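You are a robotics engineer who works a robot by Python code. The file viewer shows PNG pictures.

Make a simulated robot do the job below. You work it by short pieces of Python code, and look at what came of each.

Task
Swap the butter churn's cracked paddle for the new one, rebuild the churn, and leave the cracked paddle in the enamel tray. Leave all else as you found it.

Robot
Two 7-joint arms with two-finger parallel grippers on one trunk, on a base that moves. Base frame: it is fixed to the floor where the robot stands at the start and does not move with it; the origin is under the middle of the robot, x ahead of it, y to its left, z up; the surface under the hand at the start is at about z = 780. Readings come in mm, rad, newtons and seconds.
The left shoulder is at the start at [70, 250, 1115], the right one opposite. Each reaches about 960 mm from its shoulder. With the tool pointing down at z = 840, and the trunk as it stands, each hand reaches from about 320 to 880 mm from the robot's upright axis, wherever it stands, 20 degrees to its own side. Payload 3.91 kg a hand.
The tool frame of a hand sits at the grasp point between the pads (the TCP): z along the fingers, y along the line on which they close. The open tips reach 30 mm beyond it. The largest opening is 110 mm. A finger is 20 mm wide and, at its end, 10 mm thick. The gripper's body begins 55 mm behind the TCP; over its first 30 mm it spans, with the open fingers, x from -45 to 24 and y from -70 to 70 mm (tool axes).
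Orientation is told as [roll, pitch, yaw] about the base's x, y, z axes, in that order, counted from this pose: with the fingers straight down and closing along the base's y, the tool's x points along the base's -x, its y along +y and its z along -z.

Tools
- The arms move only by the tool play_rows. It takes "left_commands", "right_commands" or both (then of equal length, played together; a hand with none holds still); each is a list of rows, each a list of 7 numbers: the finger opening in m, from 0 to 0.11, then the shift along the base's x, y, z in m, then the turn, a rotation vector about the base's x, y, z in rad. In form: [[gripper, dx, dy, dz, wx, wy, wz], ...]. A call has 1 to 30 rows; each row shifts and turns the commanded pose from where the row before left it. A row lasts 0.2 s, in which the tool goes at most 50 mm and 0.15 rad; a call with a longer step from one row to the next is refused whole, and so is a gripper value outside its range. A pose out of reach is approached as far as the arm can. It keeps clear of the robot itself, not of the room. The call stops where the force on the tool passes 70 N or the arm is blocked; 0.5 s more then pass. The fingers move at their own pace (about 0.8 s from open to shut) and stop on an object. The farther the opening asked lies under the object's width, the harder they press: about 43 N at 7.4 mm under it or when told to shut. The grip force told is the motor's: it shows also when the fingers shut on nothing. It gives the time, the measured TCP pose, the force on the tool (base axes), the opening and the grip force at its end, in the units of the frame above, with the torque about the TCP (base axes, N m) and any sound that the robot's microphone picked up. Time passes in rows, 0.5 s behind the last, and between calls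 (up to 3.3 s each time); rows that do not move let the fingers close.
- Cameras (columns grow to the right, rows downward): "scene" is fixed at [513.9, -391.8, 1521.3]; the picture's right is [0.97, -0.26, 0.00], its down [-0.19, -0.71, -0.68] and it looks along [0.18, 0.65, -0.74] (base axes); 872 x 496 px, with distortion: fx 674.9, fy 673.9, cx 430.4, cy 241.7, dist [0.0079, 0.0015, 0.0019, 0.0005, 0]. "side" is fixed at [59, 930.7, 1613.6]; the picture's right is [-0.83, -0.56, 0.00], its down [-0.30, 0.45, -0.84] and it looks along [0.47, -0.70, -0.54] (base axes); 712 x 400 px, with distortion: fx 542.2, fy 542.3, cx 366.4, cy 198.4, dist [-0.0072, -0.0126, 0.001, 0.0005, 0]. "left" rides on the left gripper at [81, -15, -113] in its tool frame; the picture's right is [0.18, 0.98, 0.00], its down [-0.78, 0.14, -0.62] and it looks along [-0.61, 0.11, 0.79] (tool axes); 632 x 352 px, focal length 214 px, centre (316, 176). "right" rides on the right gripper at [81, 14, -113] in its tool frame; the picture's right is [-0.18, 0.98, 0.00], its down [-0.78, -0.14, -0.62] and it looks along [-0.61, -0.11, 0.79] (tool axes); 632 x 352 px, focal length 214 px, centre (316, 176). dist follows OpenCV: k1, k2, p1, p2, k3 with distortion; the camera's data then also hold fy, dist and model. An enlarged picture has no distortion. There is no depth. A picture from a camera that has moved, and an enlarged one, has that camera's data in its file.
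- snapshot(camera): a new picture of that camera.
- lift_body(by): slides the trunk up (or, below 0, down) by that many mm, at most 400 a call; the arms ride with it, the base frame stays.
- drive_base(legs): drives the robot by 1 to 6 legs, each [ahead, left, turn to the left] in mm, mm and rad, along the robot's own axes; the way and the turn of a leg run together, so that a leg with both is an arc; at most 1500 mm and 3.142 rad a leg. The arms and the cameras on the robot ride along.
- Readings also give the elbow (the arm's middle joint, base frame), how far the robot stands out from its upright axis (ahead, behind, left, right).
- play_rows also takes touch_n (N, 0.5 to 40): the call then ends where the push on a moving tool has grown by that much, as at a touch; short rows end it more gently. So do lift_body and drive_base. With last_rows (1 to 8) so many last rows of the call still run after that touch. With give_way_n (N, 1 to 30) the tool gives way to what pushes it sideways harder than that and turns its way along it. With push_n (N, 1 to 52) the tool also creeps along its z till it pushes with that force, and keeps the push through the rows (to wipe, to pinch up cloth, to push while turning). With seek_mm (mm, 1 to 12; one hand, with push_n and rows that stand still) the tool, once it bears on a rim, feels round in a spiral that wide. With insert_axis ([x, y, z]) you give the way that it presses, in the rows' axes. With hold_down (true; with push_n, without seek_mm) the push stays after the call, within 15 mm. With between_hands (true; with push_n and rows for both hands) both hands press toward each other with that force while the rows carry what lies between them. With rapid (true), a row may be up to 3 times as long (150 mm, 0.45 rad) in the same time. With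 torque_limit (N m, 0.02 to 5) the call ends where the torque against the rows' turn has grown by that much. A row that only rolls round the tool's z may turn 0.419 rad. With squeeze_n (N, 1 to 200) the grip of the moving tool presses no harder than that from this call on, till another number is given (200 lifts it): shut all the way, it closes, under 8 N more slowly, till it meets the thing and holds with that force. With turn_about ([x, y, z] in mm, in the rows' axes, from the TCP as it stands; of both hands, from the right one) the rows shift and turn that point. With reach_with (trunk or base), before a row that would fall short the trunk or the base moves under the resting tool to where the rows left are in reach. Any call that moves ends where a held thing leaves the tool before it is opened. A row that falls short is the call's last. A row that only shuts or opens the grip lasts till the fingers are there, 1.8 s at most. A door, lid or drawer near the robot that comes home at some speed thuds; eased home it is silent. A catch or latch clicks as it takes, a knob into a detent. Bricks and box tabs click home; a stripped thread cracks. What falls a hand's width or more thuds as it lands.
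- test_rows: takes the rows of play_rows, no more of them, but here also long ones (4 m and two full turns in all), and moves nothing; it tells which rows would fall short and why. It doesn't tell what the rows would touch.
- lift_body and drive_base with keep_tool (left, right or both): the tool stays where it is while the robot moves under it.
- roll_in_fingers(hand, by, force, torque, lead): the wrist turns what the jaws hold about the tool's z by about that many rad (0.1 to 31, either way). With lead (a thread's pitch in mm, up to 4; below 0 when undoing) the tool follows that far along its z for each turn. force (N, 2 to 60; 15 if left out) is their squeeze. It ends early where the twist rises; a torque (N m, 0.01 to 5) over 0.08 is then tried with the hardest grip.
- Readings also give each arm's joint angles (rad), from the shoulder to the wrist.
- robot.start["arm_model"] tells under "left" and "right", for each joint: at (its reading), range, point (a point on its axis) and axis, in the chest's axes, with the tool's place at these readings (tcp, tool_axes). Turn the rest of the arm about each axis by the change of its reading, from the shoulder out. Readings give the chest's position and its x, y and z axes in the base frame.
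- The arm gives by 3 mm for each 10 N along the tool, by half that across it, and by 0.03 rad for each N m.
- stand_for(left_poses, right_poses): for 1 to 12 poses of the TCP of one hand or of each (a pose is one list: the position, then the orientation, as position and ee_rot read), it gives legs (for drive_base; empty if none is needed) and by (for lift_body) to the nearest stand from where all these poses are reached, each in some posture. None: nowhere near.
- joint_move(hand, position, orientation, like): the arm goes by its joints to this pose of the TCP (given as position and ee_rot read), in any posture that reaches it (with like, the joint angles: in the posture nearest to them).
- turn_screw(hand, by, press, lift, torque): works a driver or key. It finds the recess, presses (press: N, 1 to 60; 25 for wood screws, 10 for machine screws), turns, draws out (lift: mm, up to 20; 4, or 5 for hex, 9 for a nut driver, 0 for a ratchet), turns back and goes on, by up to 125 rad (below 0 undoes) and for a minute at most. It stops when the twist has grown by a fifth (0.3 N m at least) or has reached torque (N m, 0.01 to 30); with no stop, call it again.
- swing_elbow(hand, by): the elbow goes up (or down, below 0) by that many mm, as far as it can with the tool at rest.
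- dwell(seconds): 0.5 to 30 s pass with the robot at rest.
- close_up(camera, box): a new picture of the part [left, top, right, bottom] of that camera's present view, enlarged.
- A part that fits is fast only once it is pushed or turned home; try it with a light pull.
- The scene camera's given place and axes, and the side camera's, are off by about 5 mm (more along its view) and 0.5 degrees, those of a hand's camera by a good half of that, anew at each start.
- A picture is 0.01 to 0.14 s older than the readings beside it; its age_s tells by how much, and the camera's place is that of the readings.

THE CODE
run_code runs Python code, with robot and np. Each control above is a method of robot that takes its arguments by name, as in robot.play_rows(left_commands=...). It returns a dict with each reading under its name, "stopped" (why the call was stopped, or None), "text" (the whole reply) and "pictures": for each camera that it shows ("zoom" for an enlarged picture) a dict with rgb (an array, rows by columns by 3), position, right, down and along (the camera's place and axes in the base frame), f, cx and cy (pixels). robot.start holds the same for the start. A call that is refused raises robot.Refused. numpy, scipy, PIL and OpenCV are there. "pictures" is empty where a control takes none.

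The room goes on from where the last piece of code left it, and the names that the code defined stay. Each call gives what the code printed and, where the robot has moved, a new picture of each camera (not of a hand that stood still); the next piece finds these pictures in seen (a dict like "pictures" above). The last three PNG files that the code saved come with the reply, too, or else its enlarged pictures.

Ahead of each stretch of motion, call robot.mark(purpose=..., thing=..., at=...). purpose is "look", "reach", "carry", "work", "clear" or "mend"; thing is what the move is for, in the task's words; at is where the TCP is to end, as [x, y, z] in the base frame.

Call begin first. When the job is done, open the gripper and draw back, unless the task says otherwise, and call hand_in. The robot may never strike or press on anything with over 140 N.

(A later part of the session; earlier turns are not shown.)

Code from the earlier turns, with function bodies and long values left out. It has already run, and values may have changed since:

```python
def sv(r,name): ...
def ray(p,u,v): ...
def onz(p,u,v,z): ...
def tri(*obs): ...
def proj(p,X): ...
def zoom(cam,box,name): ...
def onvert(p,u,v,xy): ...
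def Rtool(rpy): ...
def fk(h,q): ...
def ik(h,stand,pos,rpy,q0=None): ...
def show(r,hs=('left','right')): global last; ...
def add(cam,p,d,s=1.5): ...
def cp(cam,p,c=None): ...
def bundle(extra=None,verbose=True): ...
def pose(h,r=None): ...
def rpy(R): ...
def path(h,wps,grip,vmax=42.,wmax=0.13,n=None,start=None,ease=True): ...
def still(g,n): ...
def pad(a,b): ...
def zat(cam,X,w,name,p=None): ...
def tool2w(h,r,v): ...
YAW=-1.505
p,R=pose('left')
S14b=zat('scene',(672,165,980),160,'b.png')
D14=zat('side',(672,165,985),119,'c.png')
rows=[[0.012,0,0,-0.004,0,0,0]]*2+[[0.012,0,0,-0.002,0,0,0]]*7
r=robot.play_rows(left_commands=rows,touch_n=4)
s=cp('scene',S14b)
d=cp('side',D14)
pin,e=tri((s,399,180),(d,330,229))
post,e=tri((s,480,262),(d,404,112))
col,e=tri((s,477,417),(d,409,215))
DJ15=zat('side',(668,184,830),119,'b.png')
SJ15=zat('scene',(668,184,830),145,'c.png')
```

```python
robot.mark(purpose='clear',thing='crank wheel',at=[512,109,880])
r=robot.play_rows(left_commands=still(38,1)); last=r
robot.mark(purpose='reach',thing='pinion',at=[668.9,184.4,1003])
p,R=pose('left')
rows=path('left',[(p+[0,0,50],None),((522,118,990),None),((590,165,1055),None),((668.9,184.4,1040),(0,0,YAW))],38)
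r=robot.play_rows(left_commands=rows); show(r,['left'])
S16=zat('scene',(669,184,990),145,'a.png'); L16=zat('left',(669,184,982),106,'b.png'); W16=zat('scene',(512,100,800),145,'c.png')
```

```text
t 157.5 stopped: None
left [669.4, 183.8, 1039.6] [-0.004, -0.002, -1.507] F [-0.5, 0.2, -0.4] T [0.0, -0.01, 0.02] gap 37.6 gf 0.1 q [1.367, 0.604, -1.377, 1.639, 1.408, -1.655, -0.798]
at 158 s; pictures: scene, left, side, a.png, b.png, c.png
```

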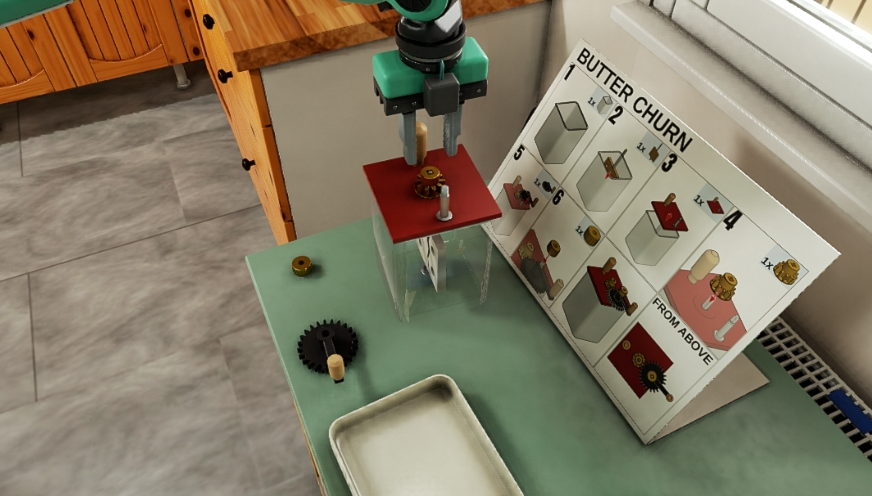

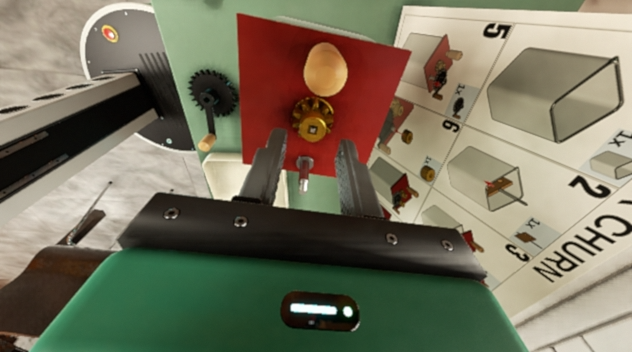

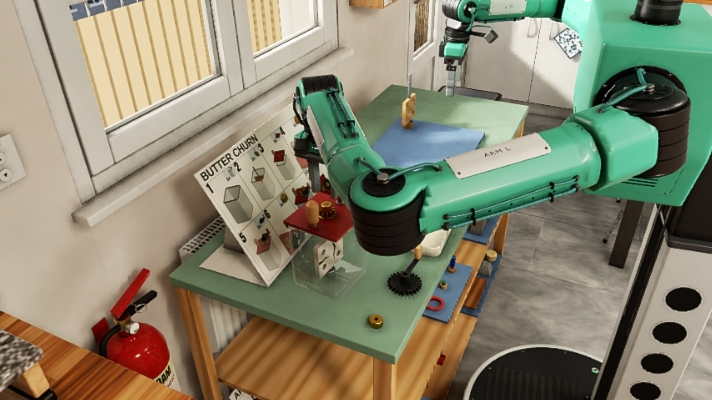

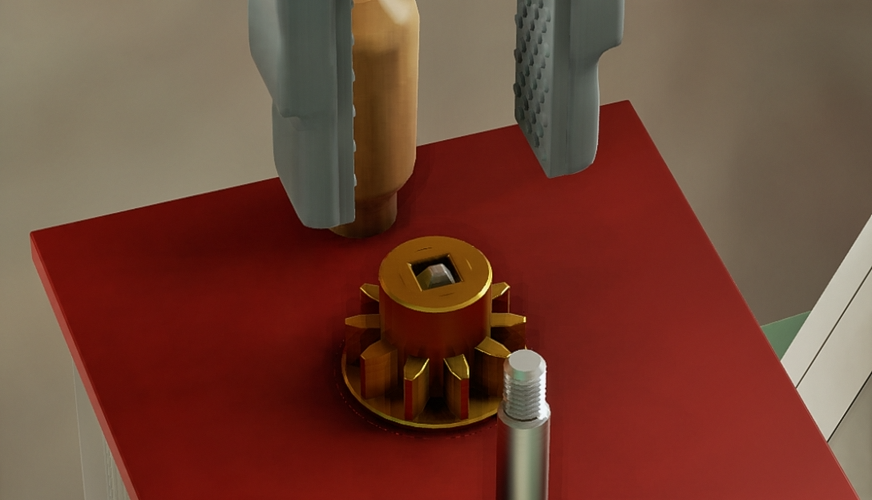

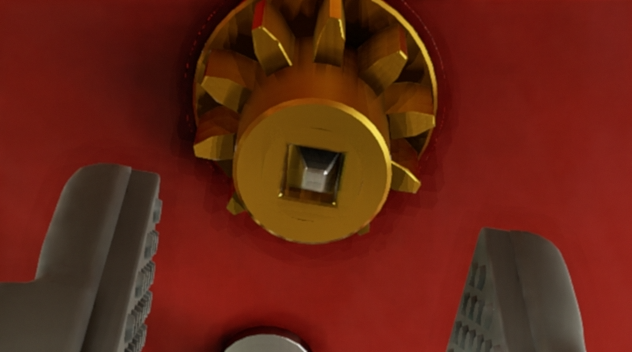

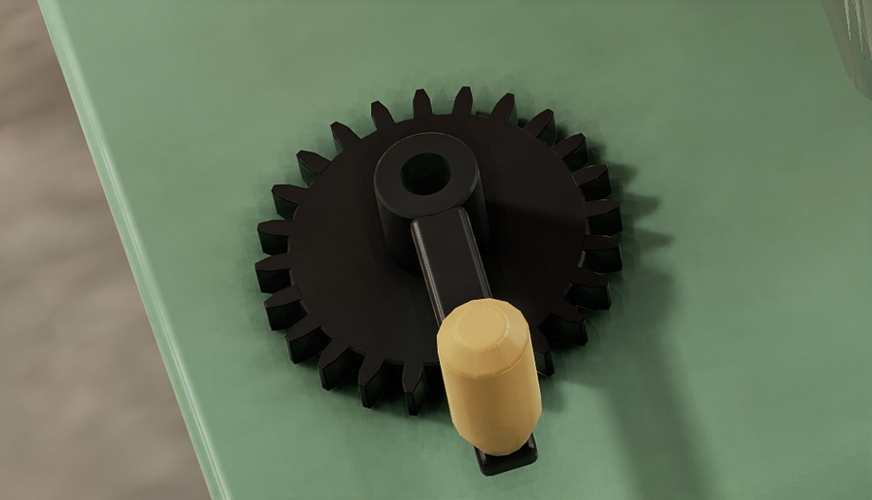

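```python
print(tri((cp('scene',S16),435,272),(cp('left',L16),312,175)))
l=cp('left',L16); sq=[onz(l,*uv,984) for uv in [(287,143),(346,152),(337,207),(279,198)]]; print(np.round(sq,1))
rows=path('left',[((669.0,185.6,1003.5),(0,0,YAW))],(38,32),vmax=14)+still(12,1)
r=robot.play_rows(left_commands=rows); show(r,['left']); rPinGrab=r
S17=zat('scene',(669,184,980),145,'a.png'); L17=zat('left',(669,184,980),106,'b.png')
robot.mark(purpose='carry',thing='pinion',at=[505,190,826])
rows=[[0.012,0,-0.0004,0.002,0,0,0]]*2+[[0.012,0,-0.0002,0.004,0,0,0]]*3
r=robot.play_rows(left_commands=rows,touch_n=5); show(r,['left'])
S18=zat('scene',(669,184,980),145,'c.png')
```

```text
(array([668.6, 184.7, 983.7]), [0.4, 0.4])
[[663.8 188.8 984. ]
 [672.  189.4 984. ]
 [672.8 181.  984. ]
 [664.5 180.4 984. ]]
t 159.3 stopped: None
left [668.5, 184.9, 1004.1] [0.009, 0.005, -1.508] F [0.2, 0.1, 0.9] T [-0.03, -0.02, 0.02] gap 21.4 gf 40.7 q [1.314, 0.609, -1.398, 1.637, 1.351, -1.602, -0.803]
t 160.7 stopped: None
left [668.6, 185.1, 1020.0] [0.009, 0.005, -1.508] F [-0.5, 1.2, -0.9] T [0.02, 0.0, 0.01] gap 21.4 gf 40.5 q [1.335, 0.607, -1.386, 1.644, 1.368, -1.627, -0.798]
at 161 s; pictures: scene, left, side, a.png, b.png, c.png
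```

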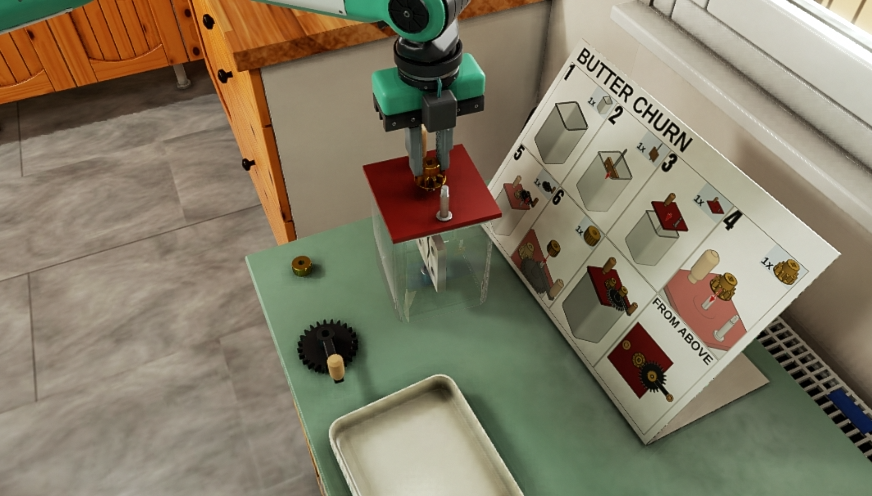

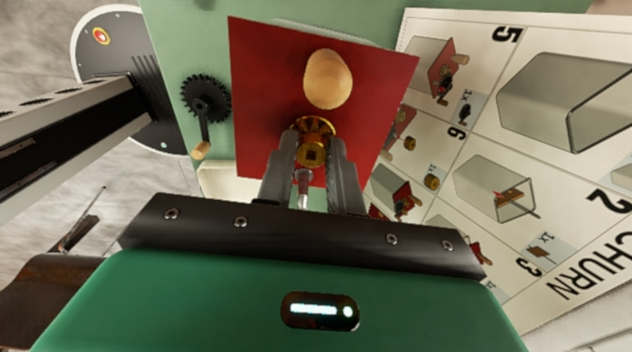

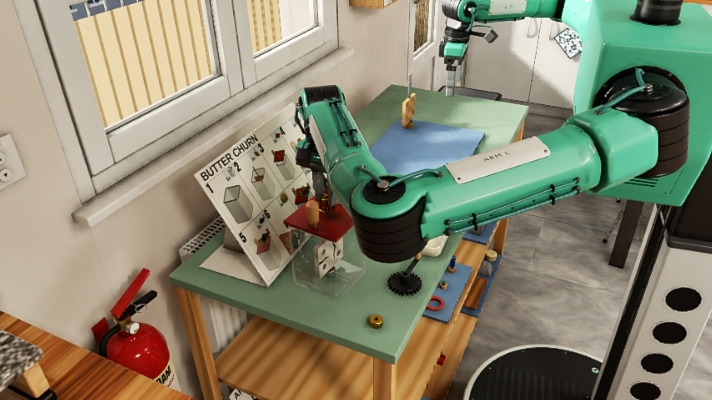

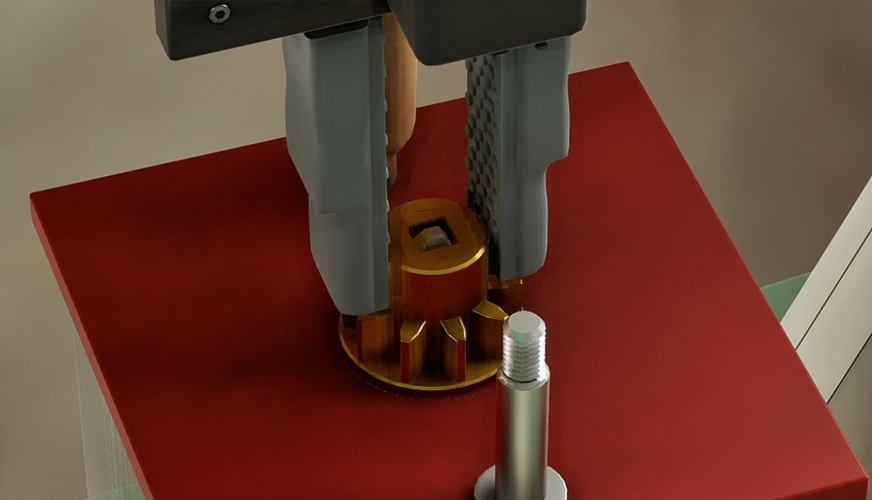

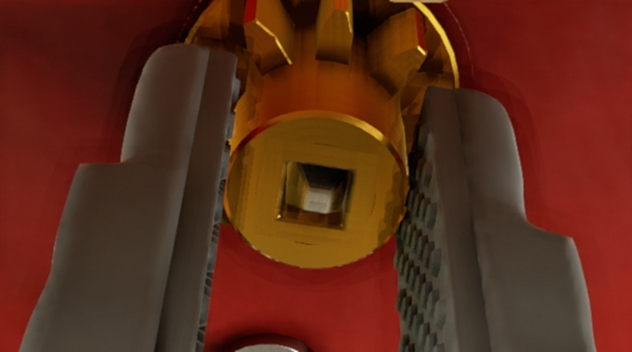

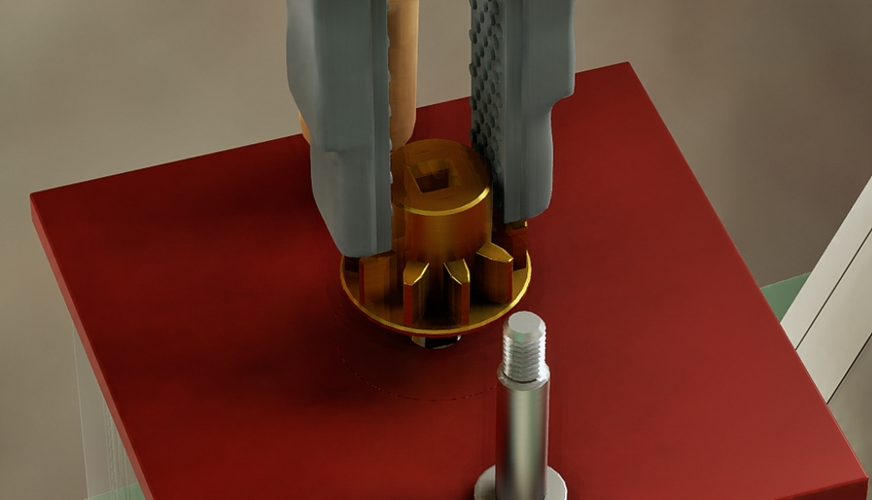

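```python
p,R=pose('left')
rows=[[0.012,0,0,d/1000,0,0,0] for d in (6,10,10)]
rows+=path('left',[((635,186,1056),None),((528,191,1020),None),((506,192,950),None),((506,192,840),(0,0,YAW))],12,start=(p+[0,0,26],R),vmax=38)
r=robot.play_rows(left_commands=rows); show(r,['left'])
rows=[[0.012,0,0,-0.004,0,0,0]]*2+[[0.012,0,0,-0.002,0,0,0]]*6
r=robot.play_rows(left_commands=rows,touch_n=4); show(r,['left']); rPinSet=r
S19=zat('scene',(668,200,985),160,'a.png'); D19=zat('side',(668,200,985),119,'b.png'); L19=zat('left',tool2w('left',r,(0,0,24)),106,'c.png')
```

```text
t 164.5 stopped: None
left [506.0, 191.1, 842.3] [-0.003, -0.004, -1.5] F [-0.1, -0.5, -1.3] T [-0.04, 0.0, -0.01] gap 21.4 gf 40.6 q [1.021, 0.852, -1.555, 1.97, 1.077, -1.351, -0.63]
t 166.5 stopped: stopped in row 7 (left hand): the force on the tool changed by as much as was asked; the commanded pose now lies on the row's line, as far along as the tool got
left [507.2, 191.9, 824.9] [-0.003, -0.004, -1.5] F [-0.8, 0.3, -0.6] T [0.0, 0.01, 0.01] gap 21.4 gf 40.5 q [1.0, 0.841, -1.562, 1.943, 1.056, -1.328, -0.637]
at 166 s; pictures: scene, left, side, a.png, b.png, c.png
```

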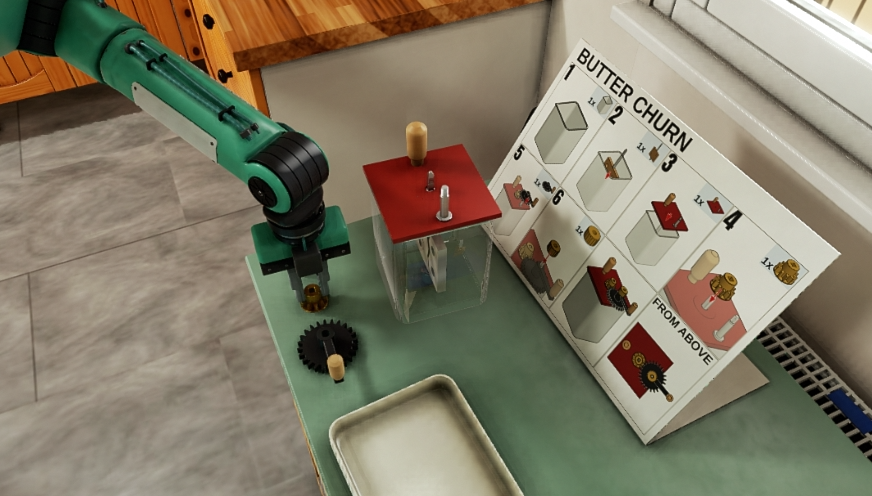

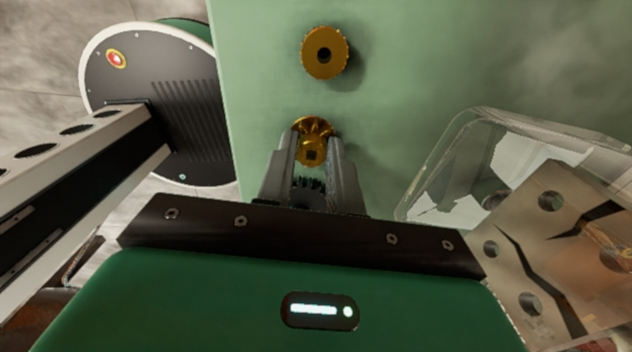

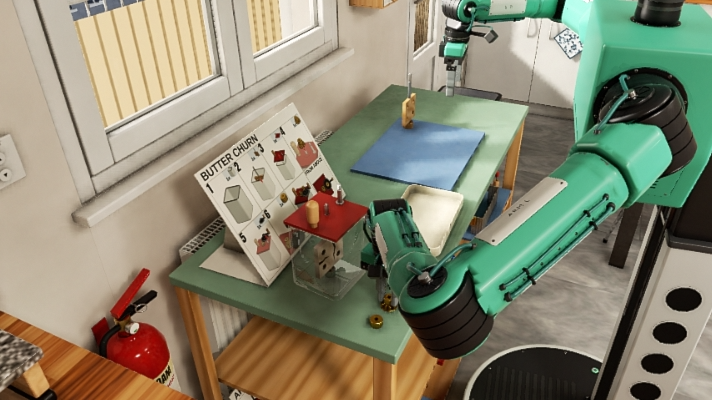

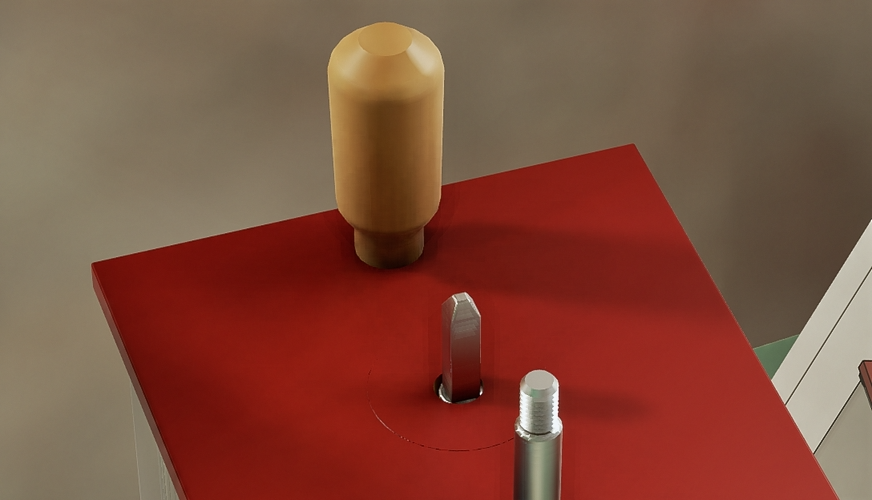

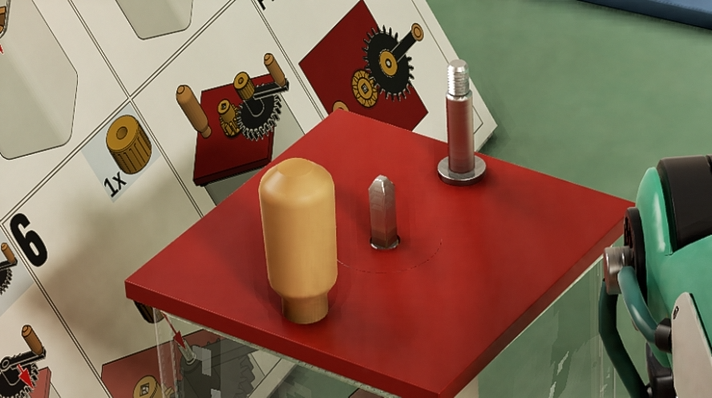

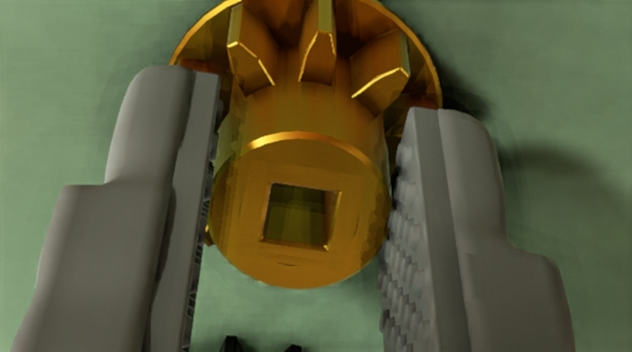

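```python
s=cp('scene',S19); d=cp('side',D19)
knob,e=tri((s,384,38),(d,296,166)); print('knob',knob,e)
sh,e=tri((s,461,296),(d,381,177)); print('shaft',sh,e)
hole,e=tri((s,460,388),(d,384,242)); print('hole',hole,e)
post,e=tri((s,540,380),(d,457,63)); print('post',post,e)
print('knob dia',np.linalg.norm(onz(s,328,70,knob[2]-8)-onz(s,444,70,knob[2]-8)))
print('knob base',onz(s,389,245,957.3), 'barrel bottom',onvert(s,388,200,knob))
print('hole dia',np.linalg.norm(onz(s,434,388,957.3)-onz(s,486,388,957.3)))
lc=[tri((s,93,263),(d,441,396)),tri((s,633,144),(d,125,282))]; print(lc, onz(d,338,108,957.3),onz(d,636,202,957.3))
DJ=cp('side',DJ15); SJ=cp('scene',SJ15)
for z in (893,894,895,896,897): print(z,[onz(SJ,*uv,z).round(1) for uv in [(484,208),(541,195)]],[onz(DJ,*uv,z).round(1) for uv in [(256,120),(282,130)]])
```

```text
knob [ 665.3  233.7 1018.3] [0.1, 0.1]
shaft [669.4 184.2 985. ] [0.1, 0.1]
hole [669.3 184.6 957.3] [0.1, 0.1]
post [ 672.4  133.5 1005.3] [0.1, 0.1]
knob dia 25.50255785558409
knob base [666.04947913 235.31650795 957.3       ] barrel bottom [665.59559142 233.6281154  972.32472818]
hole dia 11.557368793611092
[(array([598.3, 246.4, 957.4]), [0.5, 0.5]), (array([730.6, 254.8, 957.6]), [0.3, 0.3])] [739.06927921 122.55257312 957.3       ] [607.96535821 113.64596812 957.3       ]
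893 [array([666.4, 139.9, 893. ]), array([678.7, 140.3, 893. ])] [array([676.3, 227.9, 893. ]), array([664.8, 227.3, 893. ])]
894 [array([666.2, 139.1, 894. ]), array([678.5, 139.5, 894. ])] [array([675.4, 228.9, 894. ]), array([664. , 228.3, 894. ])]
895 [array([665.9, 138.2, 895. ]), array([678.2, 138.6, 895. ])] [array([674.5, 229.9, 895. ]), array([663.1, 229.3, 895. ])]
896 [array([665.7, 137.4, 896. ]), array([678. , 137.8, 896. ])] [array([673.7, 230.8, 896. ]), array([662.3, 230.3, 896. ])]
897 [array([665.5, 136.5, 897. ]), array([677.7, 136.9, 897. ])] [array([672.8, 231.8, 897. ]), array([661.5, 231.2, 897. ])]
at 166 s; pictures: none, as the robot has not moved
```

```python
LYAW=0.066
robot.mark(purpose='clear',thing='pinion',at=[507,192,870])
r=robot.play_rows(left_commands=still(36,1)); last=r
robot.mark(purpose='reach',thing='churn lid',at=[665.6,234,1005])
p,R=pose('left')
rows=path('left',[(p+[0,0,45],None),((515,200,985),(0,0,-1.05)),((585,220,1068),(0,0,-0.45)),((665.6,234,1062),(0,0,LYAW))],(36,44))
r=robot.play_rows(left_commands=rows); show(r,['left'])
S20=zat('scene',(666,234,1015),145,'a.png'); L20=zat('left',(667,210,990),160,'b.png'); PN20=zat('scene',(507,192,795),145,'c.png')
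```

```text
t 171.1 stopped: None
left [665.1, 234.1, 1061.7] [0.0, -0.001, 0.063] F [-0.4, 0.0, 0.8] T [0.0, 0.01, -0.01] gap 44.3 gf 0.1 q [1.337, 0.672, -1.264, 1.627, 1.393, -1.737, 0.674]
at 171 s; pictures: scene, left, side, a.png, b.png, c.png
```

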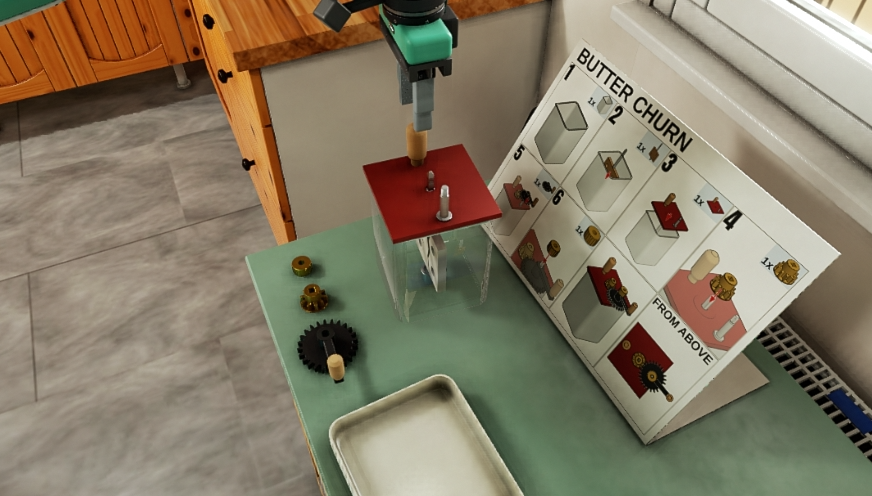

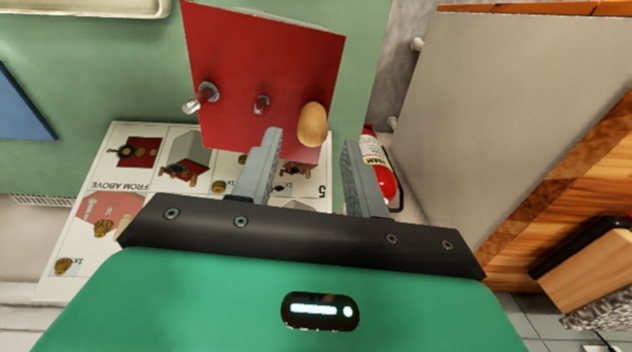

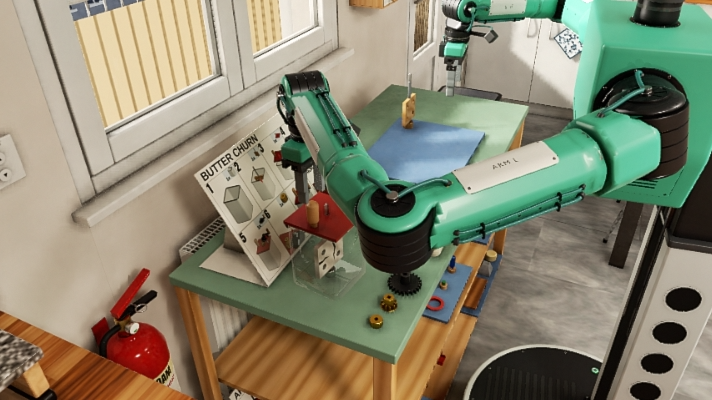

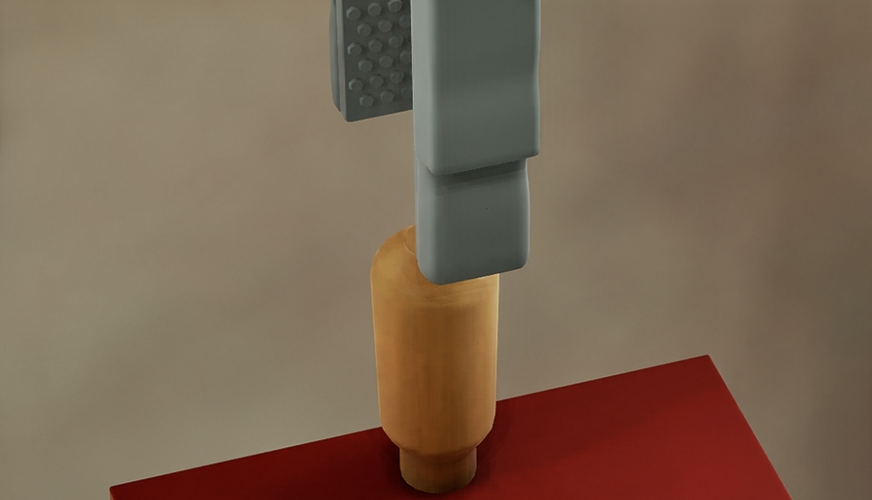

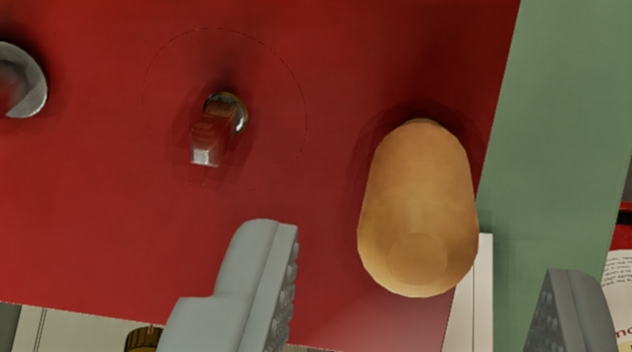

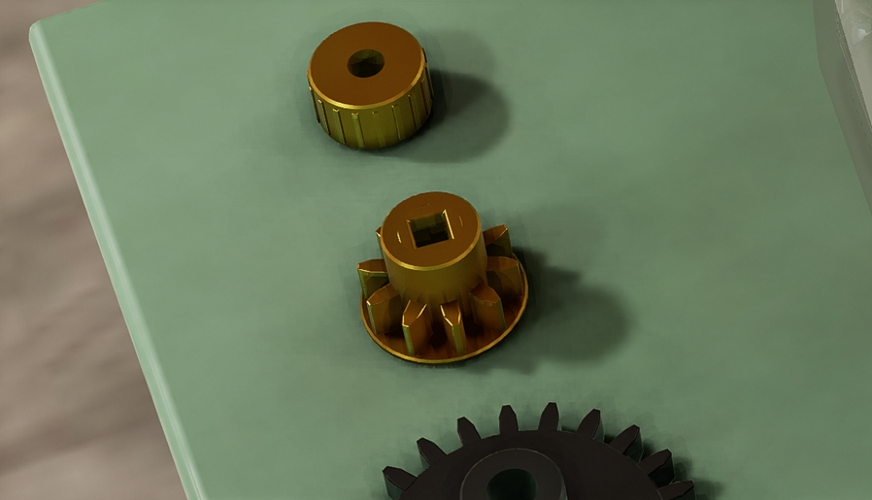

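```python
print(tri((cp('scene',S19),384,38),(cp('left',L20),416,260)),tri((cp('scene',S19),461,296),(cp('left',L20),201,157)))
rows=path('left',[((665.6,234.6,1006),(0,0,LYAW))],(44,36),vmax=16)+still(10,1)
r=robot.play_rows(left_commands=rows); show(r,['left']); rLidGrab=r
S21=zat('scene',(668,195,975),160,'a.png'); L21=zat('left',(669,184,970),106,'b.png'); Pgrab=r['pictures']
robot.mark(purpose='carry',thing='churn lid',at=[690,430,1080])
rows=[[0.010,0,0,0.002,0,0,0]]*3+[[0.010,0,0,0.004,0,0,0]]*3
r=robot.play_rows(left_commands=rows,touch_n=12); show(r,['left'])
S22=zat('scene',(668,175,965),200,'c.png')
```

```text
(array([ 665.9,  233.2, 1019.3]), [0.8, 0.8]) (array([670. , 184. , 985.6]), [0.7, 0.7])
t 173.7 stopped: None
left [665.2, 234.0, 1007.0] [0.003, 0.006, 0.072] F [1.6, -0.9, 0.4] T [0.09, 0.01, 0.0] gap 25.4 gf 42.7 q [1.258, 0.668, -1.29, 1.609, 1.328, -1.665, 0.667]
t 175.3 stopped: None
left [664.7, 233.1, 1025.6] [0.007, 0.003, 0.072] F [1.0, 0.5, -5.3] T [0.24, 0.06, 0.01] gap 25.4 gf 43.0 q [1.299, 0.672, -1.302, 1.62, 1.356, -1.681, 0.677]
at 175 s; pictures: scene, left, side, a.png, b.png, c.png
```

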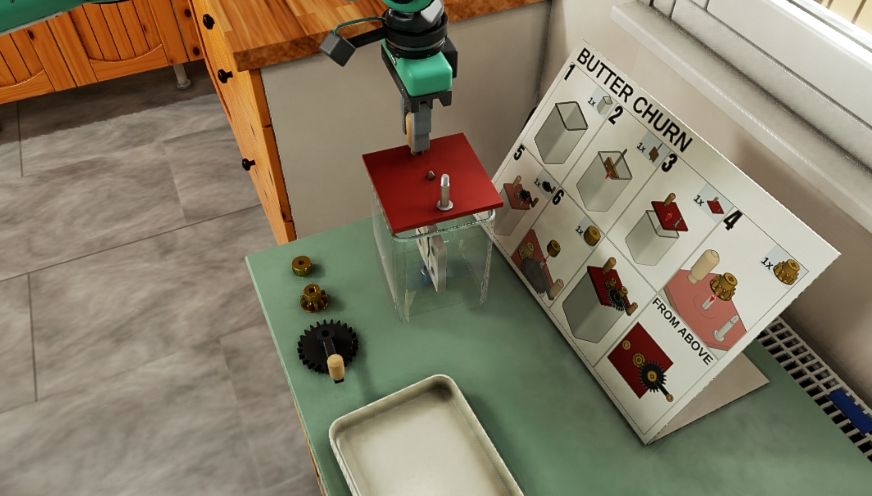

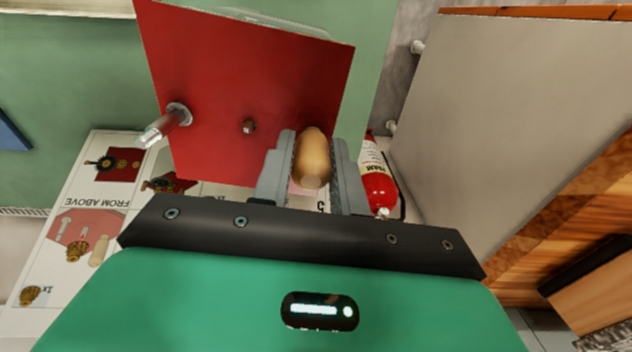

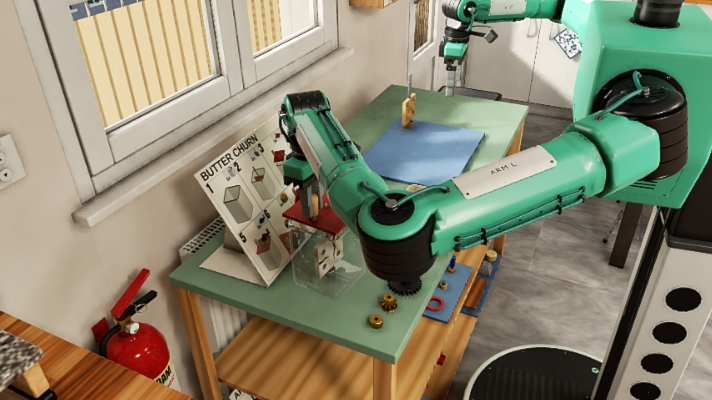

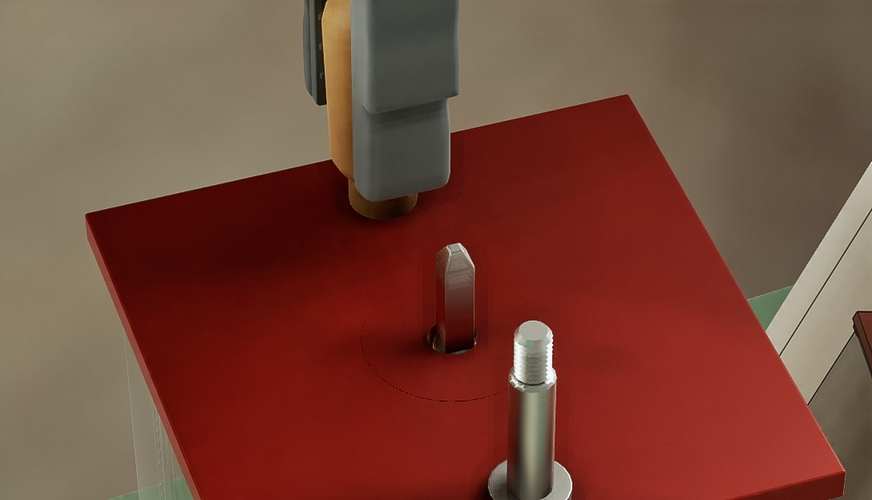

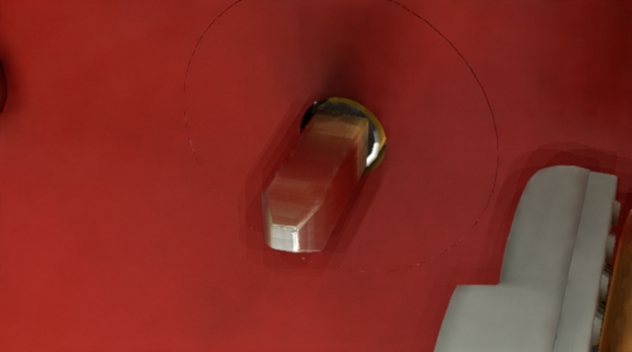

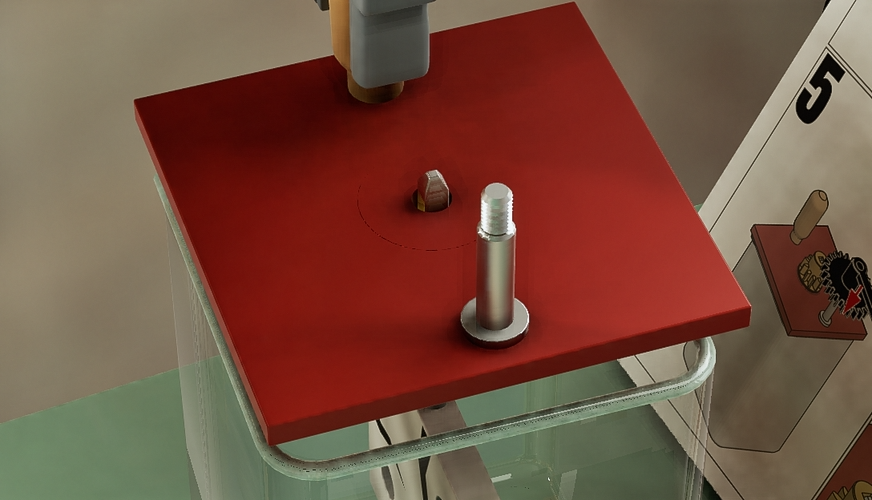

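```python
p,R=pose('left'); rLidUp=r
rows=[[0.010,0,0,d/1000,0,0,0] for d in (5,8,10,12,12)]
rows+=path('left',[((670,275,1085),None),((690,430,1085),None)],10,start=(p+[0,0,47],R),vmax=32)
r=robot.play_rows(left_commands=rows); show(r,['left'])
S23=zat('scene',(669,184,950),190,'a.png'); S23b=zat('scene',(669,184,830),145,'b.png'); L23=zat('left',(669,184,930),170,'c.png')
```

```text
t 179.3 stopped: None
left [690.1, 429.4, 1083.0] [0.007, 0.003, 0.072] F [-0.6, -0.1, -5.5] T [0.23, 0.04, 0.01] gap 25.4 gf 42.6 q [1.4, 0.773, -1.243, 1.225, 1.375, -1.723, 0.187]
at 179 s; pictures: scene, left, side, a.png, b.png, c.png
```

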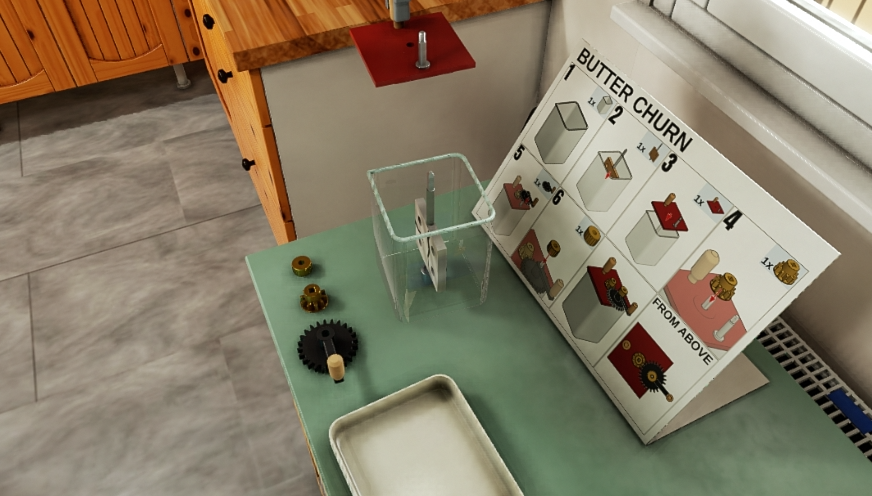

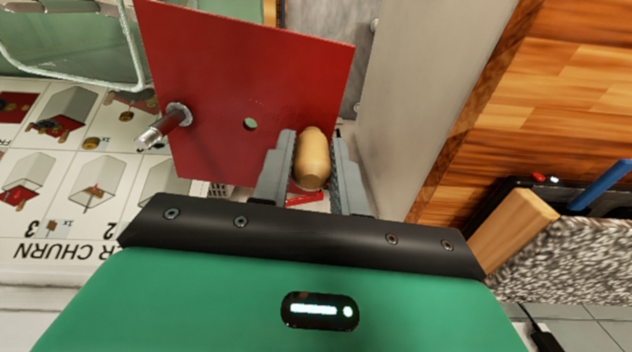

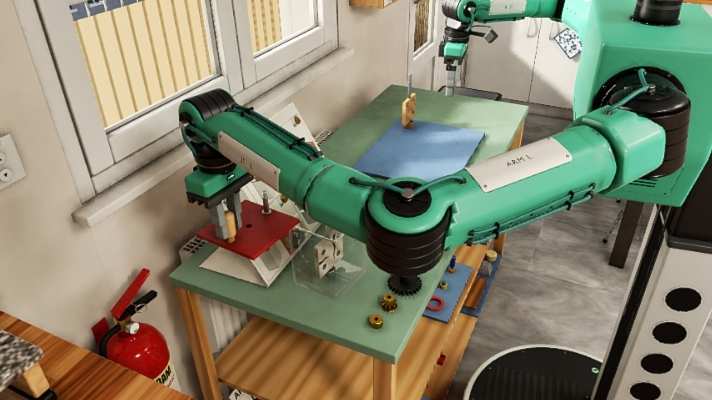

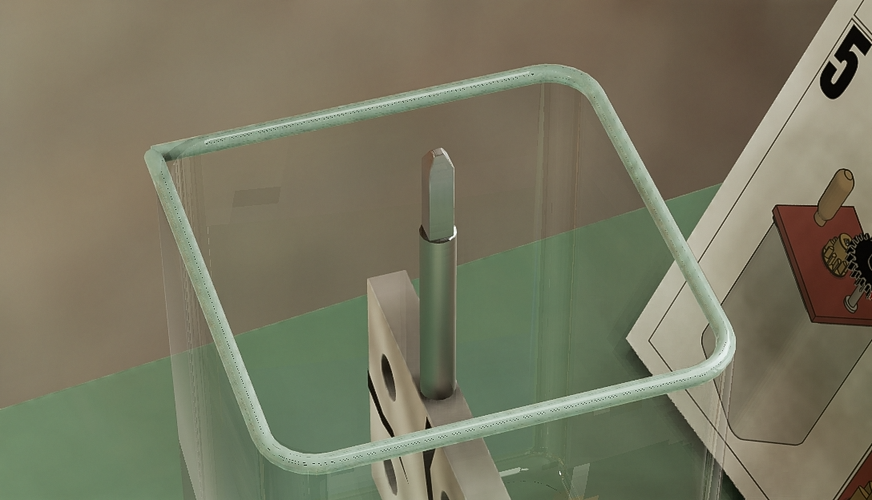

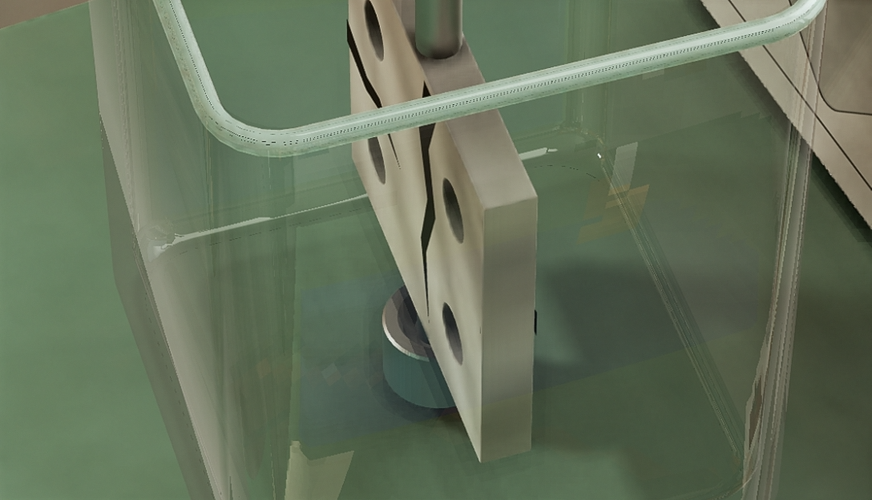

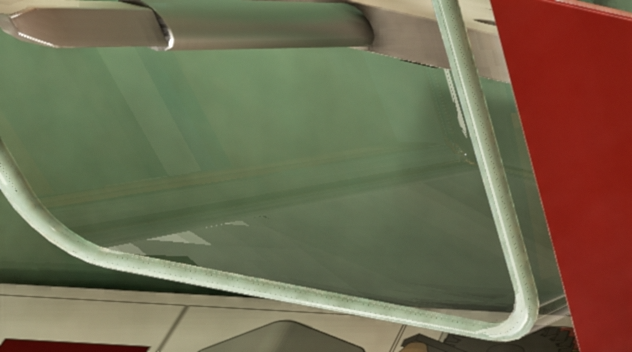

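```python
s=cp('scene',S23); print(onz(s,438,152,985), tri((s,438,152),(cp('left',L23),4,28)), tri((s,438,234),(cp('left',L23),160,24)))
Tr=zoom('scene',[320,365,540,496],'a.png'); Td=zoom('side',[380,175,499,260],'b.png'); Rr=zoom('right',[370,0,600,120],'c.png')
OYAW=0.04; PIT=-0.80
Rg=Rtool((0,PIT,OYAW)); G=np.array([668.8,184.2,972]); TG=G-22*Rg[:,2]; PRE=TG-45*Rg[:,2]; print(TG,PRE)
rows=path('right',[((610,-60,1090),(0,-0.45,0.15)),((600,140,1050),(0,PIT,OYAW)),(PRE,(0,PIT,OYAW))],(110,36))
print(len(rows),robot.test_rows(right_commands=rows)['text'])
```

```text
[669.42401074 183.67789256 985.        ] (array([670.6, 184. , 985. ]), [1.1, 1.1]) (array([670.1, 185.3, 954.6]), [0.2, 0.2])
[653.03078978 183.56889497 987.32754761] [ 620.77558707  182.27799831 1018.67934953]
16 every row is in reach
at 179 s; pictures: scene, side, a.png, b.png, c.png
```

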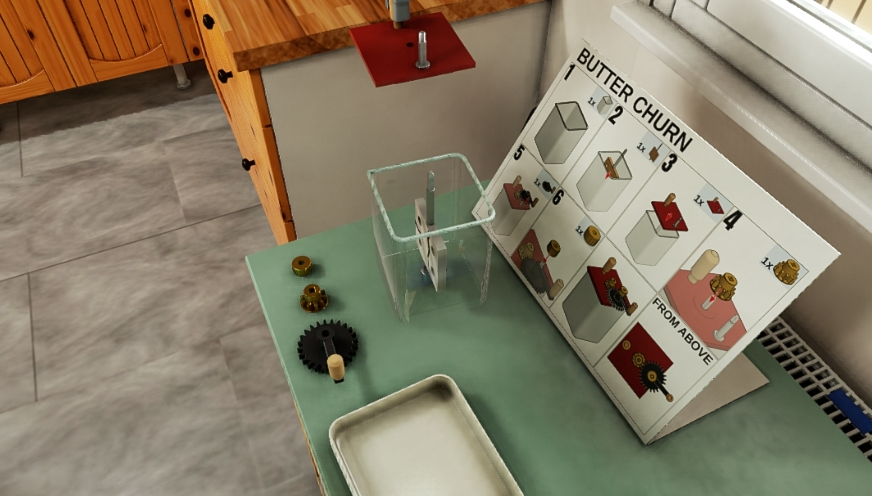

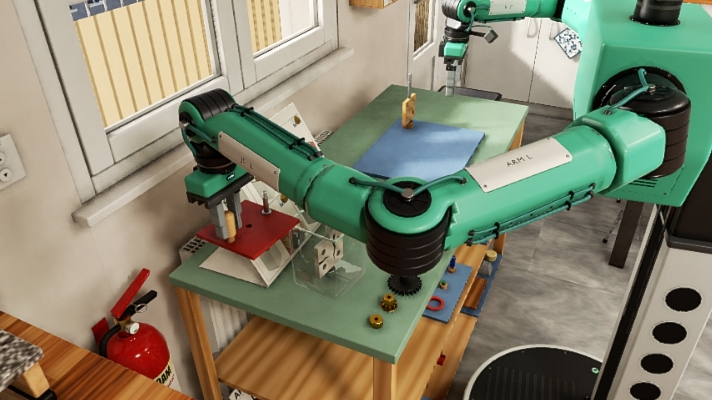

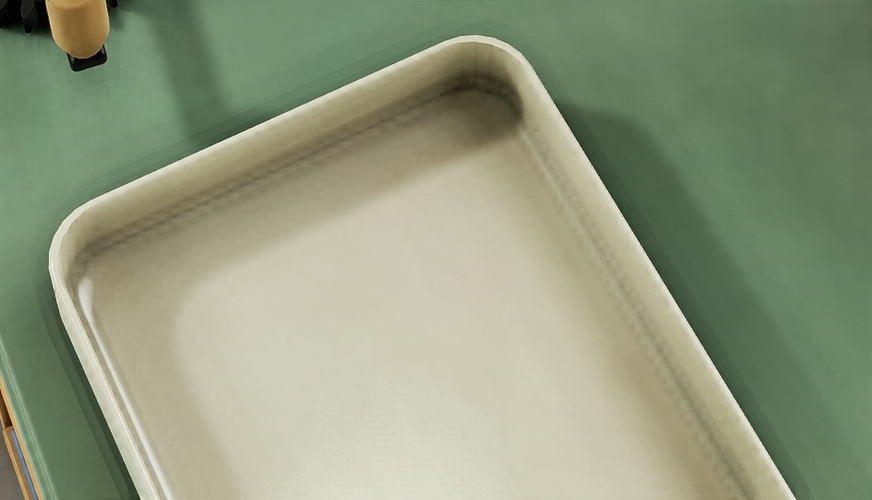

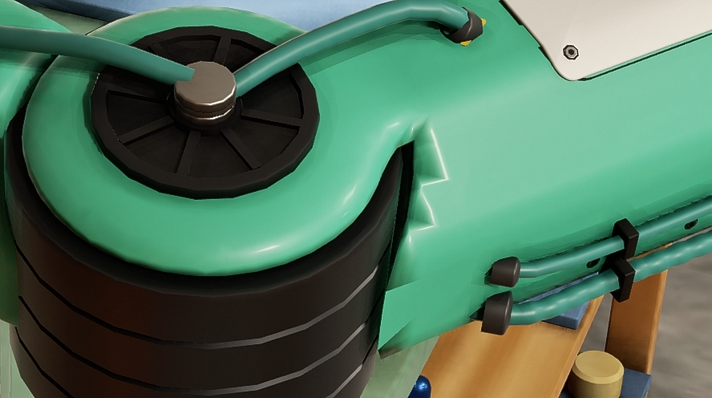

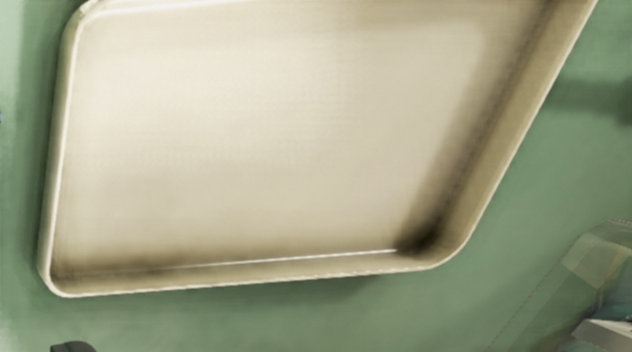

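```python
s=cp('scene',Tr); q=cp('right',Rr)
for z in (800,805,810):
    print(z,'scene +y edge',[onz(s,*uv,z).round() [:2] for uv in [(95,198),(440,42)]],'+x edge',[onz(s,*uv,z).round()[:2] for uv in [(535,70),(795,498)]],'-x edge',[onz(s,*uv,z).round()[:2] for uv in [(55,290),(143,498)]])
    print('   right +y',[onz(q,*uv,z).round()[:2] for uv in [(597,2),(468,240)]],'+x',[onz(q,*uv,z).round()[:2] for uv in [(425,268),(75,297)]],'-y',[onz(q,*uv,z).round()[:2] for uv in [(49,270),(75,35)]])
G=np.array([669.5,184.2,972]); TG=G-22*Rg[:,2]; PRE=TG-40*Rg[:,2]
robot.mark(purpose='reach',thing='cracked paddle',at=TG.tolist())
rows=path('right',[((610,-60,1090),(0,-0.45,0.15)),((600,140,1050),(0,PIT,OYAW)),(PRE,(0,PIT,OYAW))],(110,32))
r=robot.play_rows(right_commands=rows); show(r,['right']); r24=r
R24=zat('right',(669,184,975),106,'a.png'); L24=zat('left',(660,184,985),150,'b.png')
```

```text
800 scene +y edge [array([512.,  -0.]), array([627.,  25.])] +x edge [array([654.,   7.]), array([ 685., -142.])] -x edge [array([495., -27.]), array([509., -95.])]
   right +y [array([512.,   4.]), array([631.,  29.])] +x [array([651.,  14.]), array([ 701., -214.])] -y [array([ 685., -238.]), array([ 561., -266.])]
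805 scene +y edge [array([512.,  -3.]), array([627.,  22.])] +x edge [array([653.,   4.]), array([ 684., -144.])] -x edge [array([495., -29.]), array([509., -97.])]
   right +y [array([513.,  -0.]), array([630.,  24.])] +x [array([650.,   9.]), array([ 699., -216.])] -y [array([ 684., -240.]), array([ 561., -268.])]
810 scene +y edge [array([512.,  -6.]), array([626.,  19.])] +x edge [array([652.,   1.]), array([ 683., -146.])] -x edge [array([495., -32.]), array([509., -99.])]
   right +y [array([514.,  -5.]), array([630.,  19.])] +x [array([649.,   4.]), array([ 698., -218.])] -y [array([ 683., -242.]), array([ 562., -269.])]
t 183.6 stopped: None
right [624.9, 180.4, 1015.0] [-0.001, -0.802, 0.038] F [-0.4, 0.4, -0.2] T [-0.01, -0.01, -0.02] gap 31.9 gf 0.1 q [1.541, -0.194, -1.854, 1.485, -2.314, 1.634, -1.108]
at 184 s; pictures: scene, right, side, a.png, b.png
```

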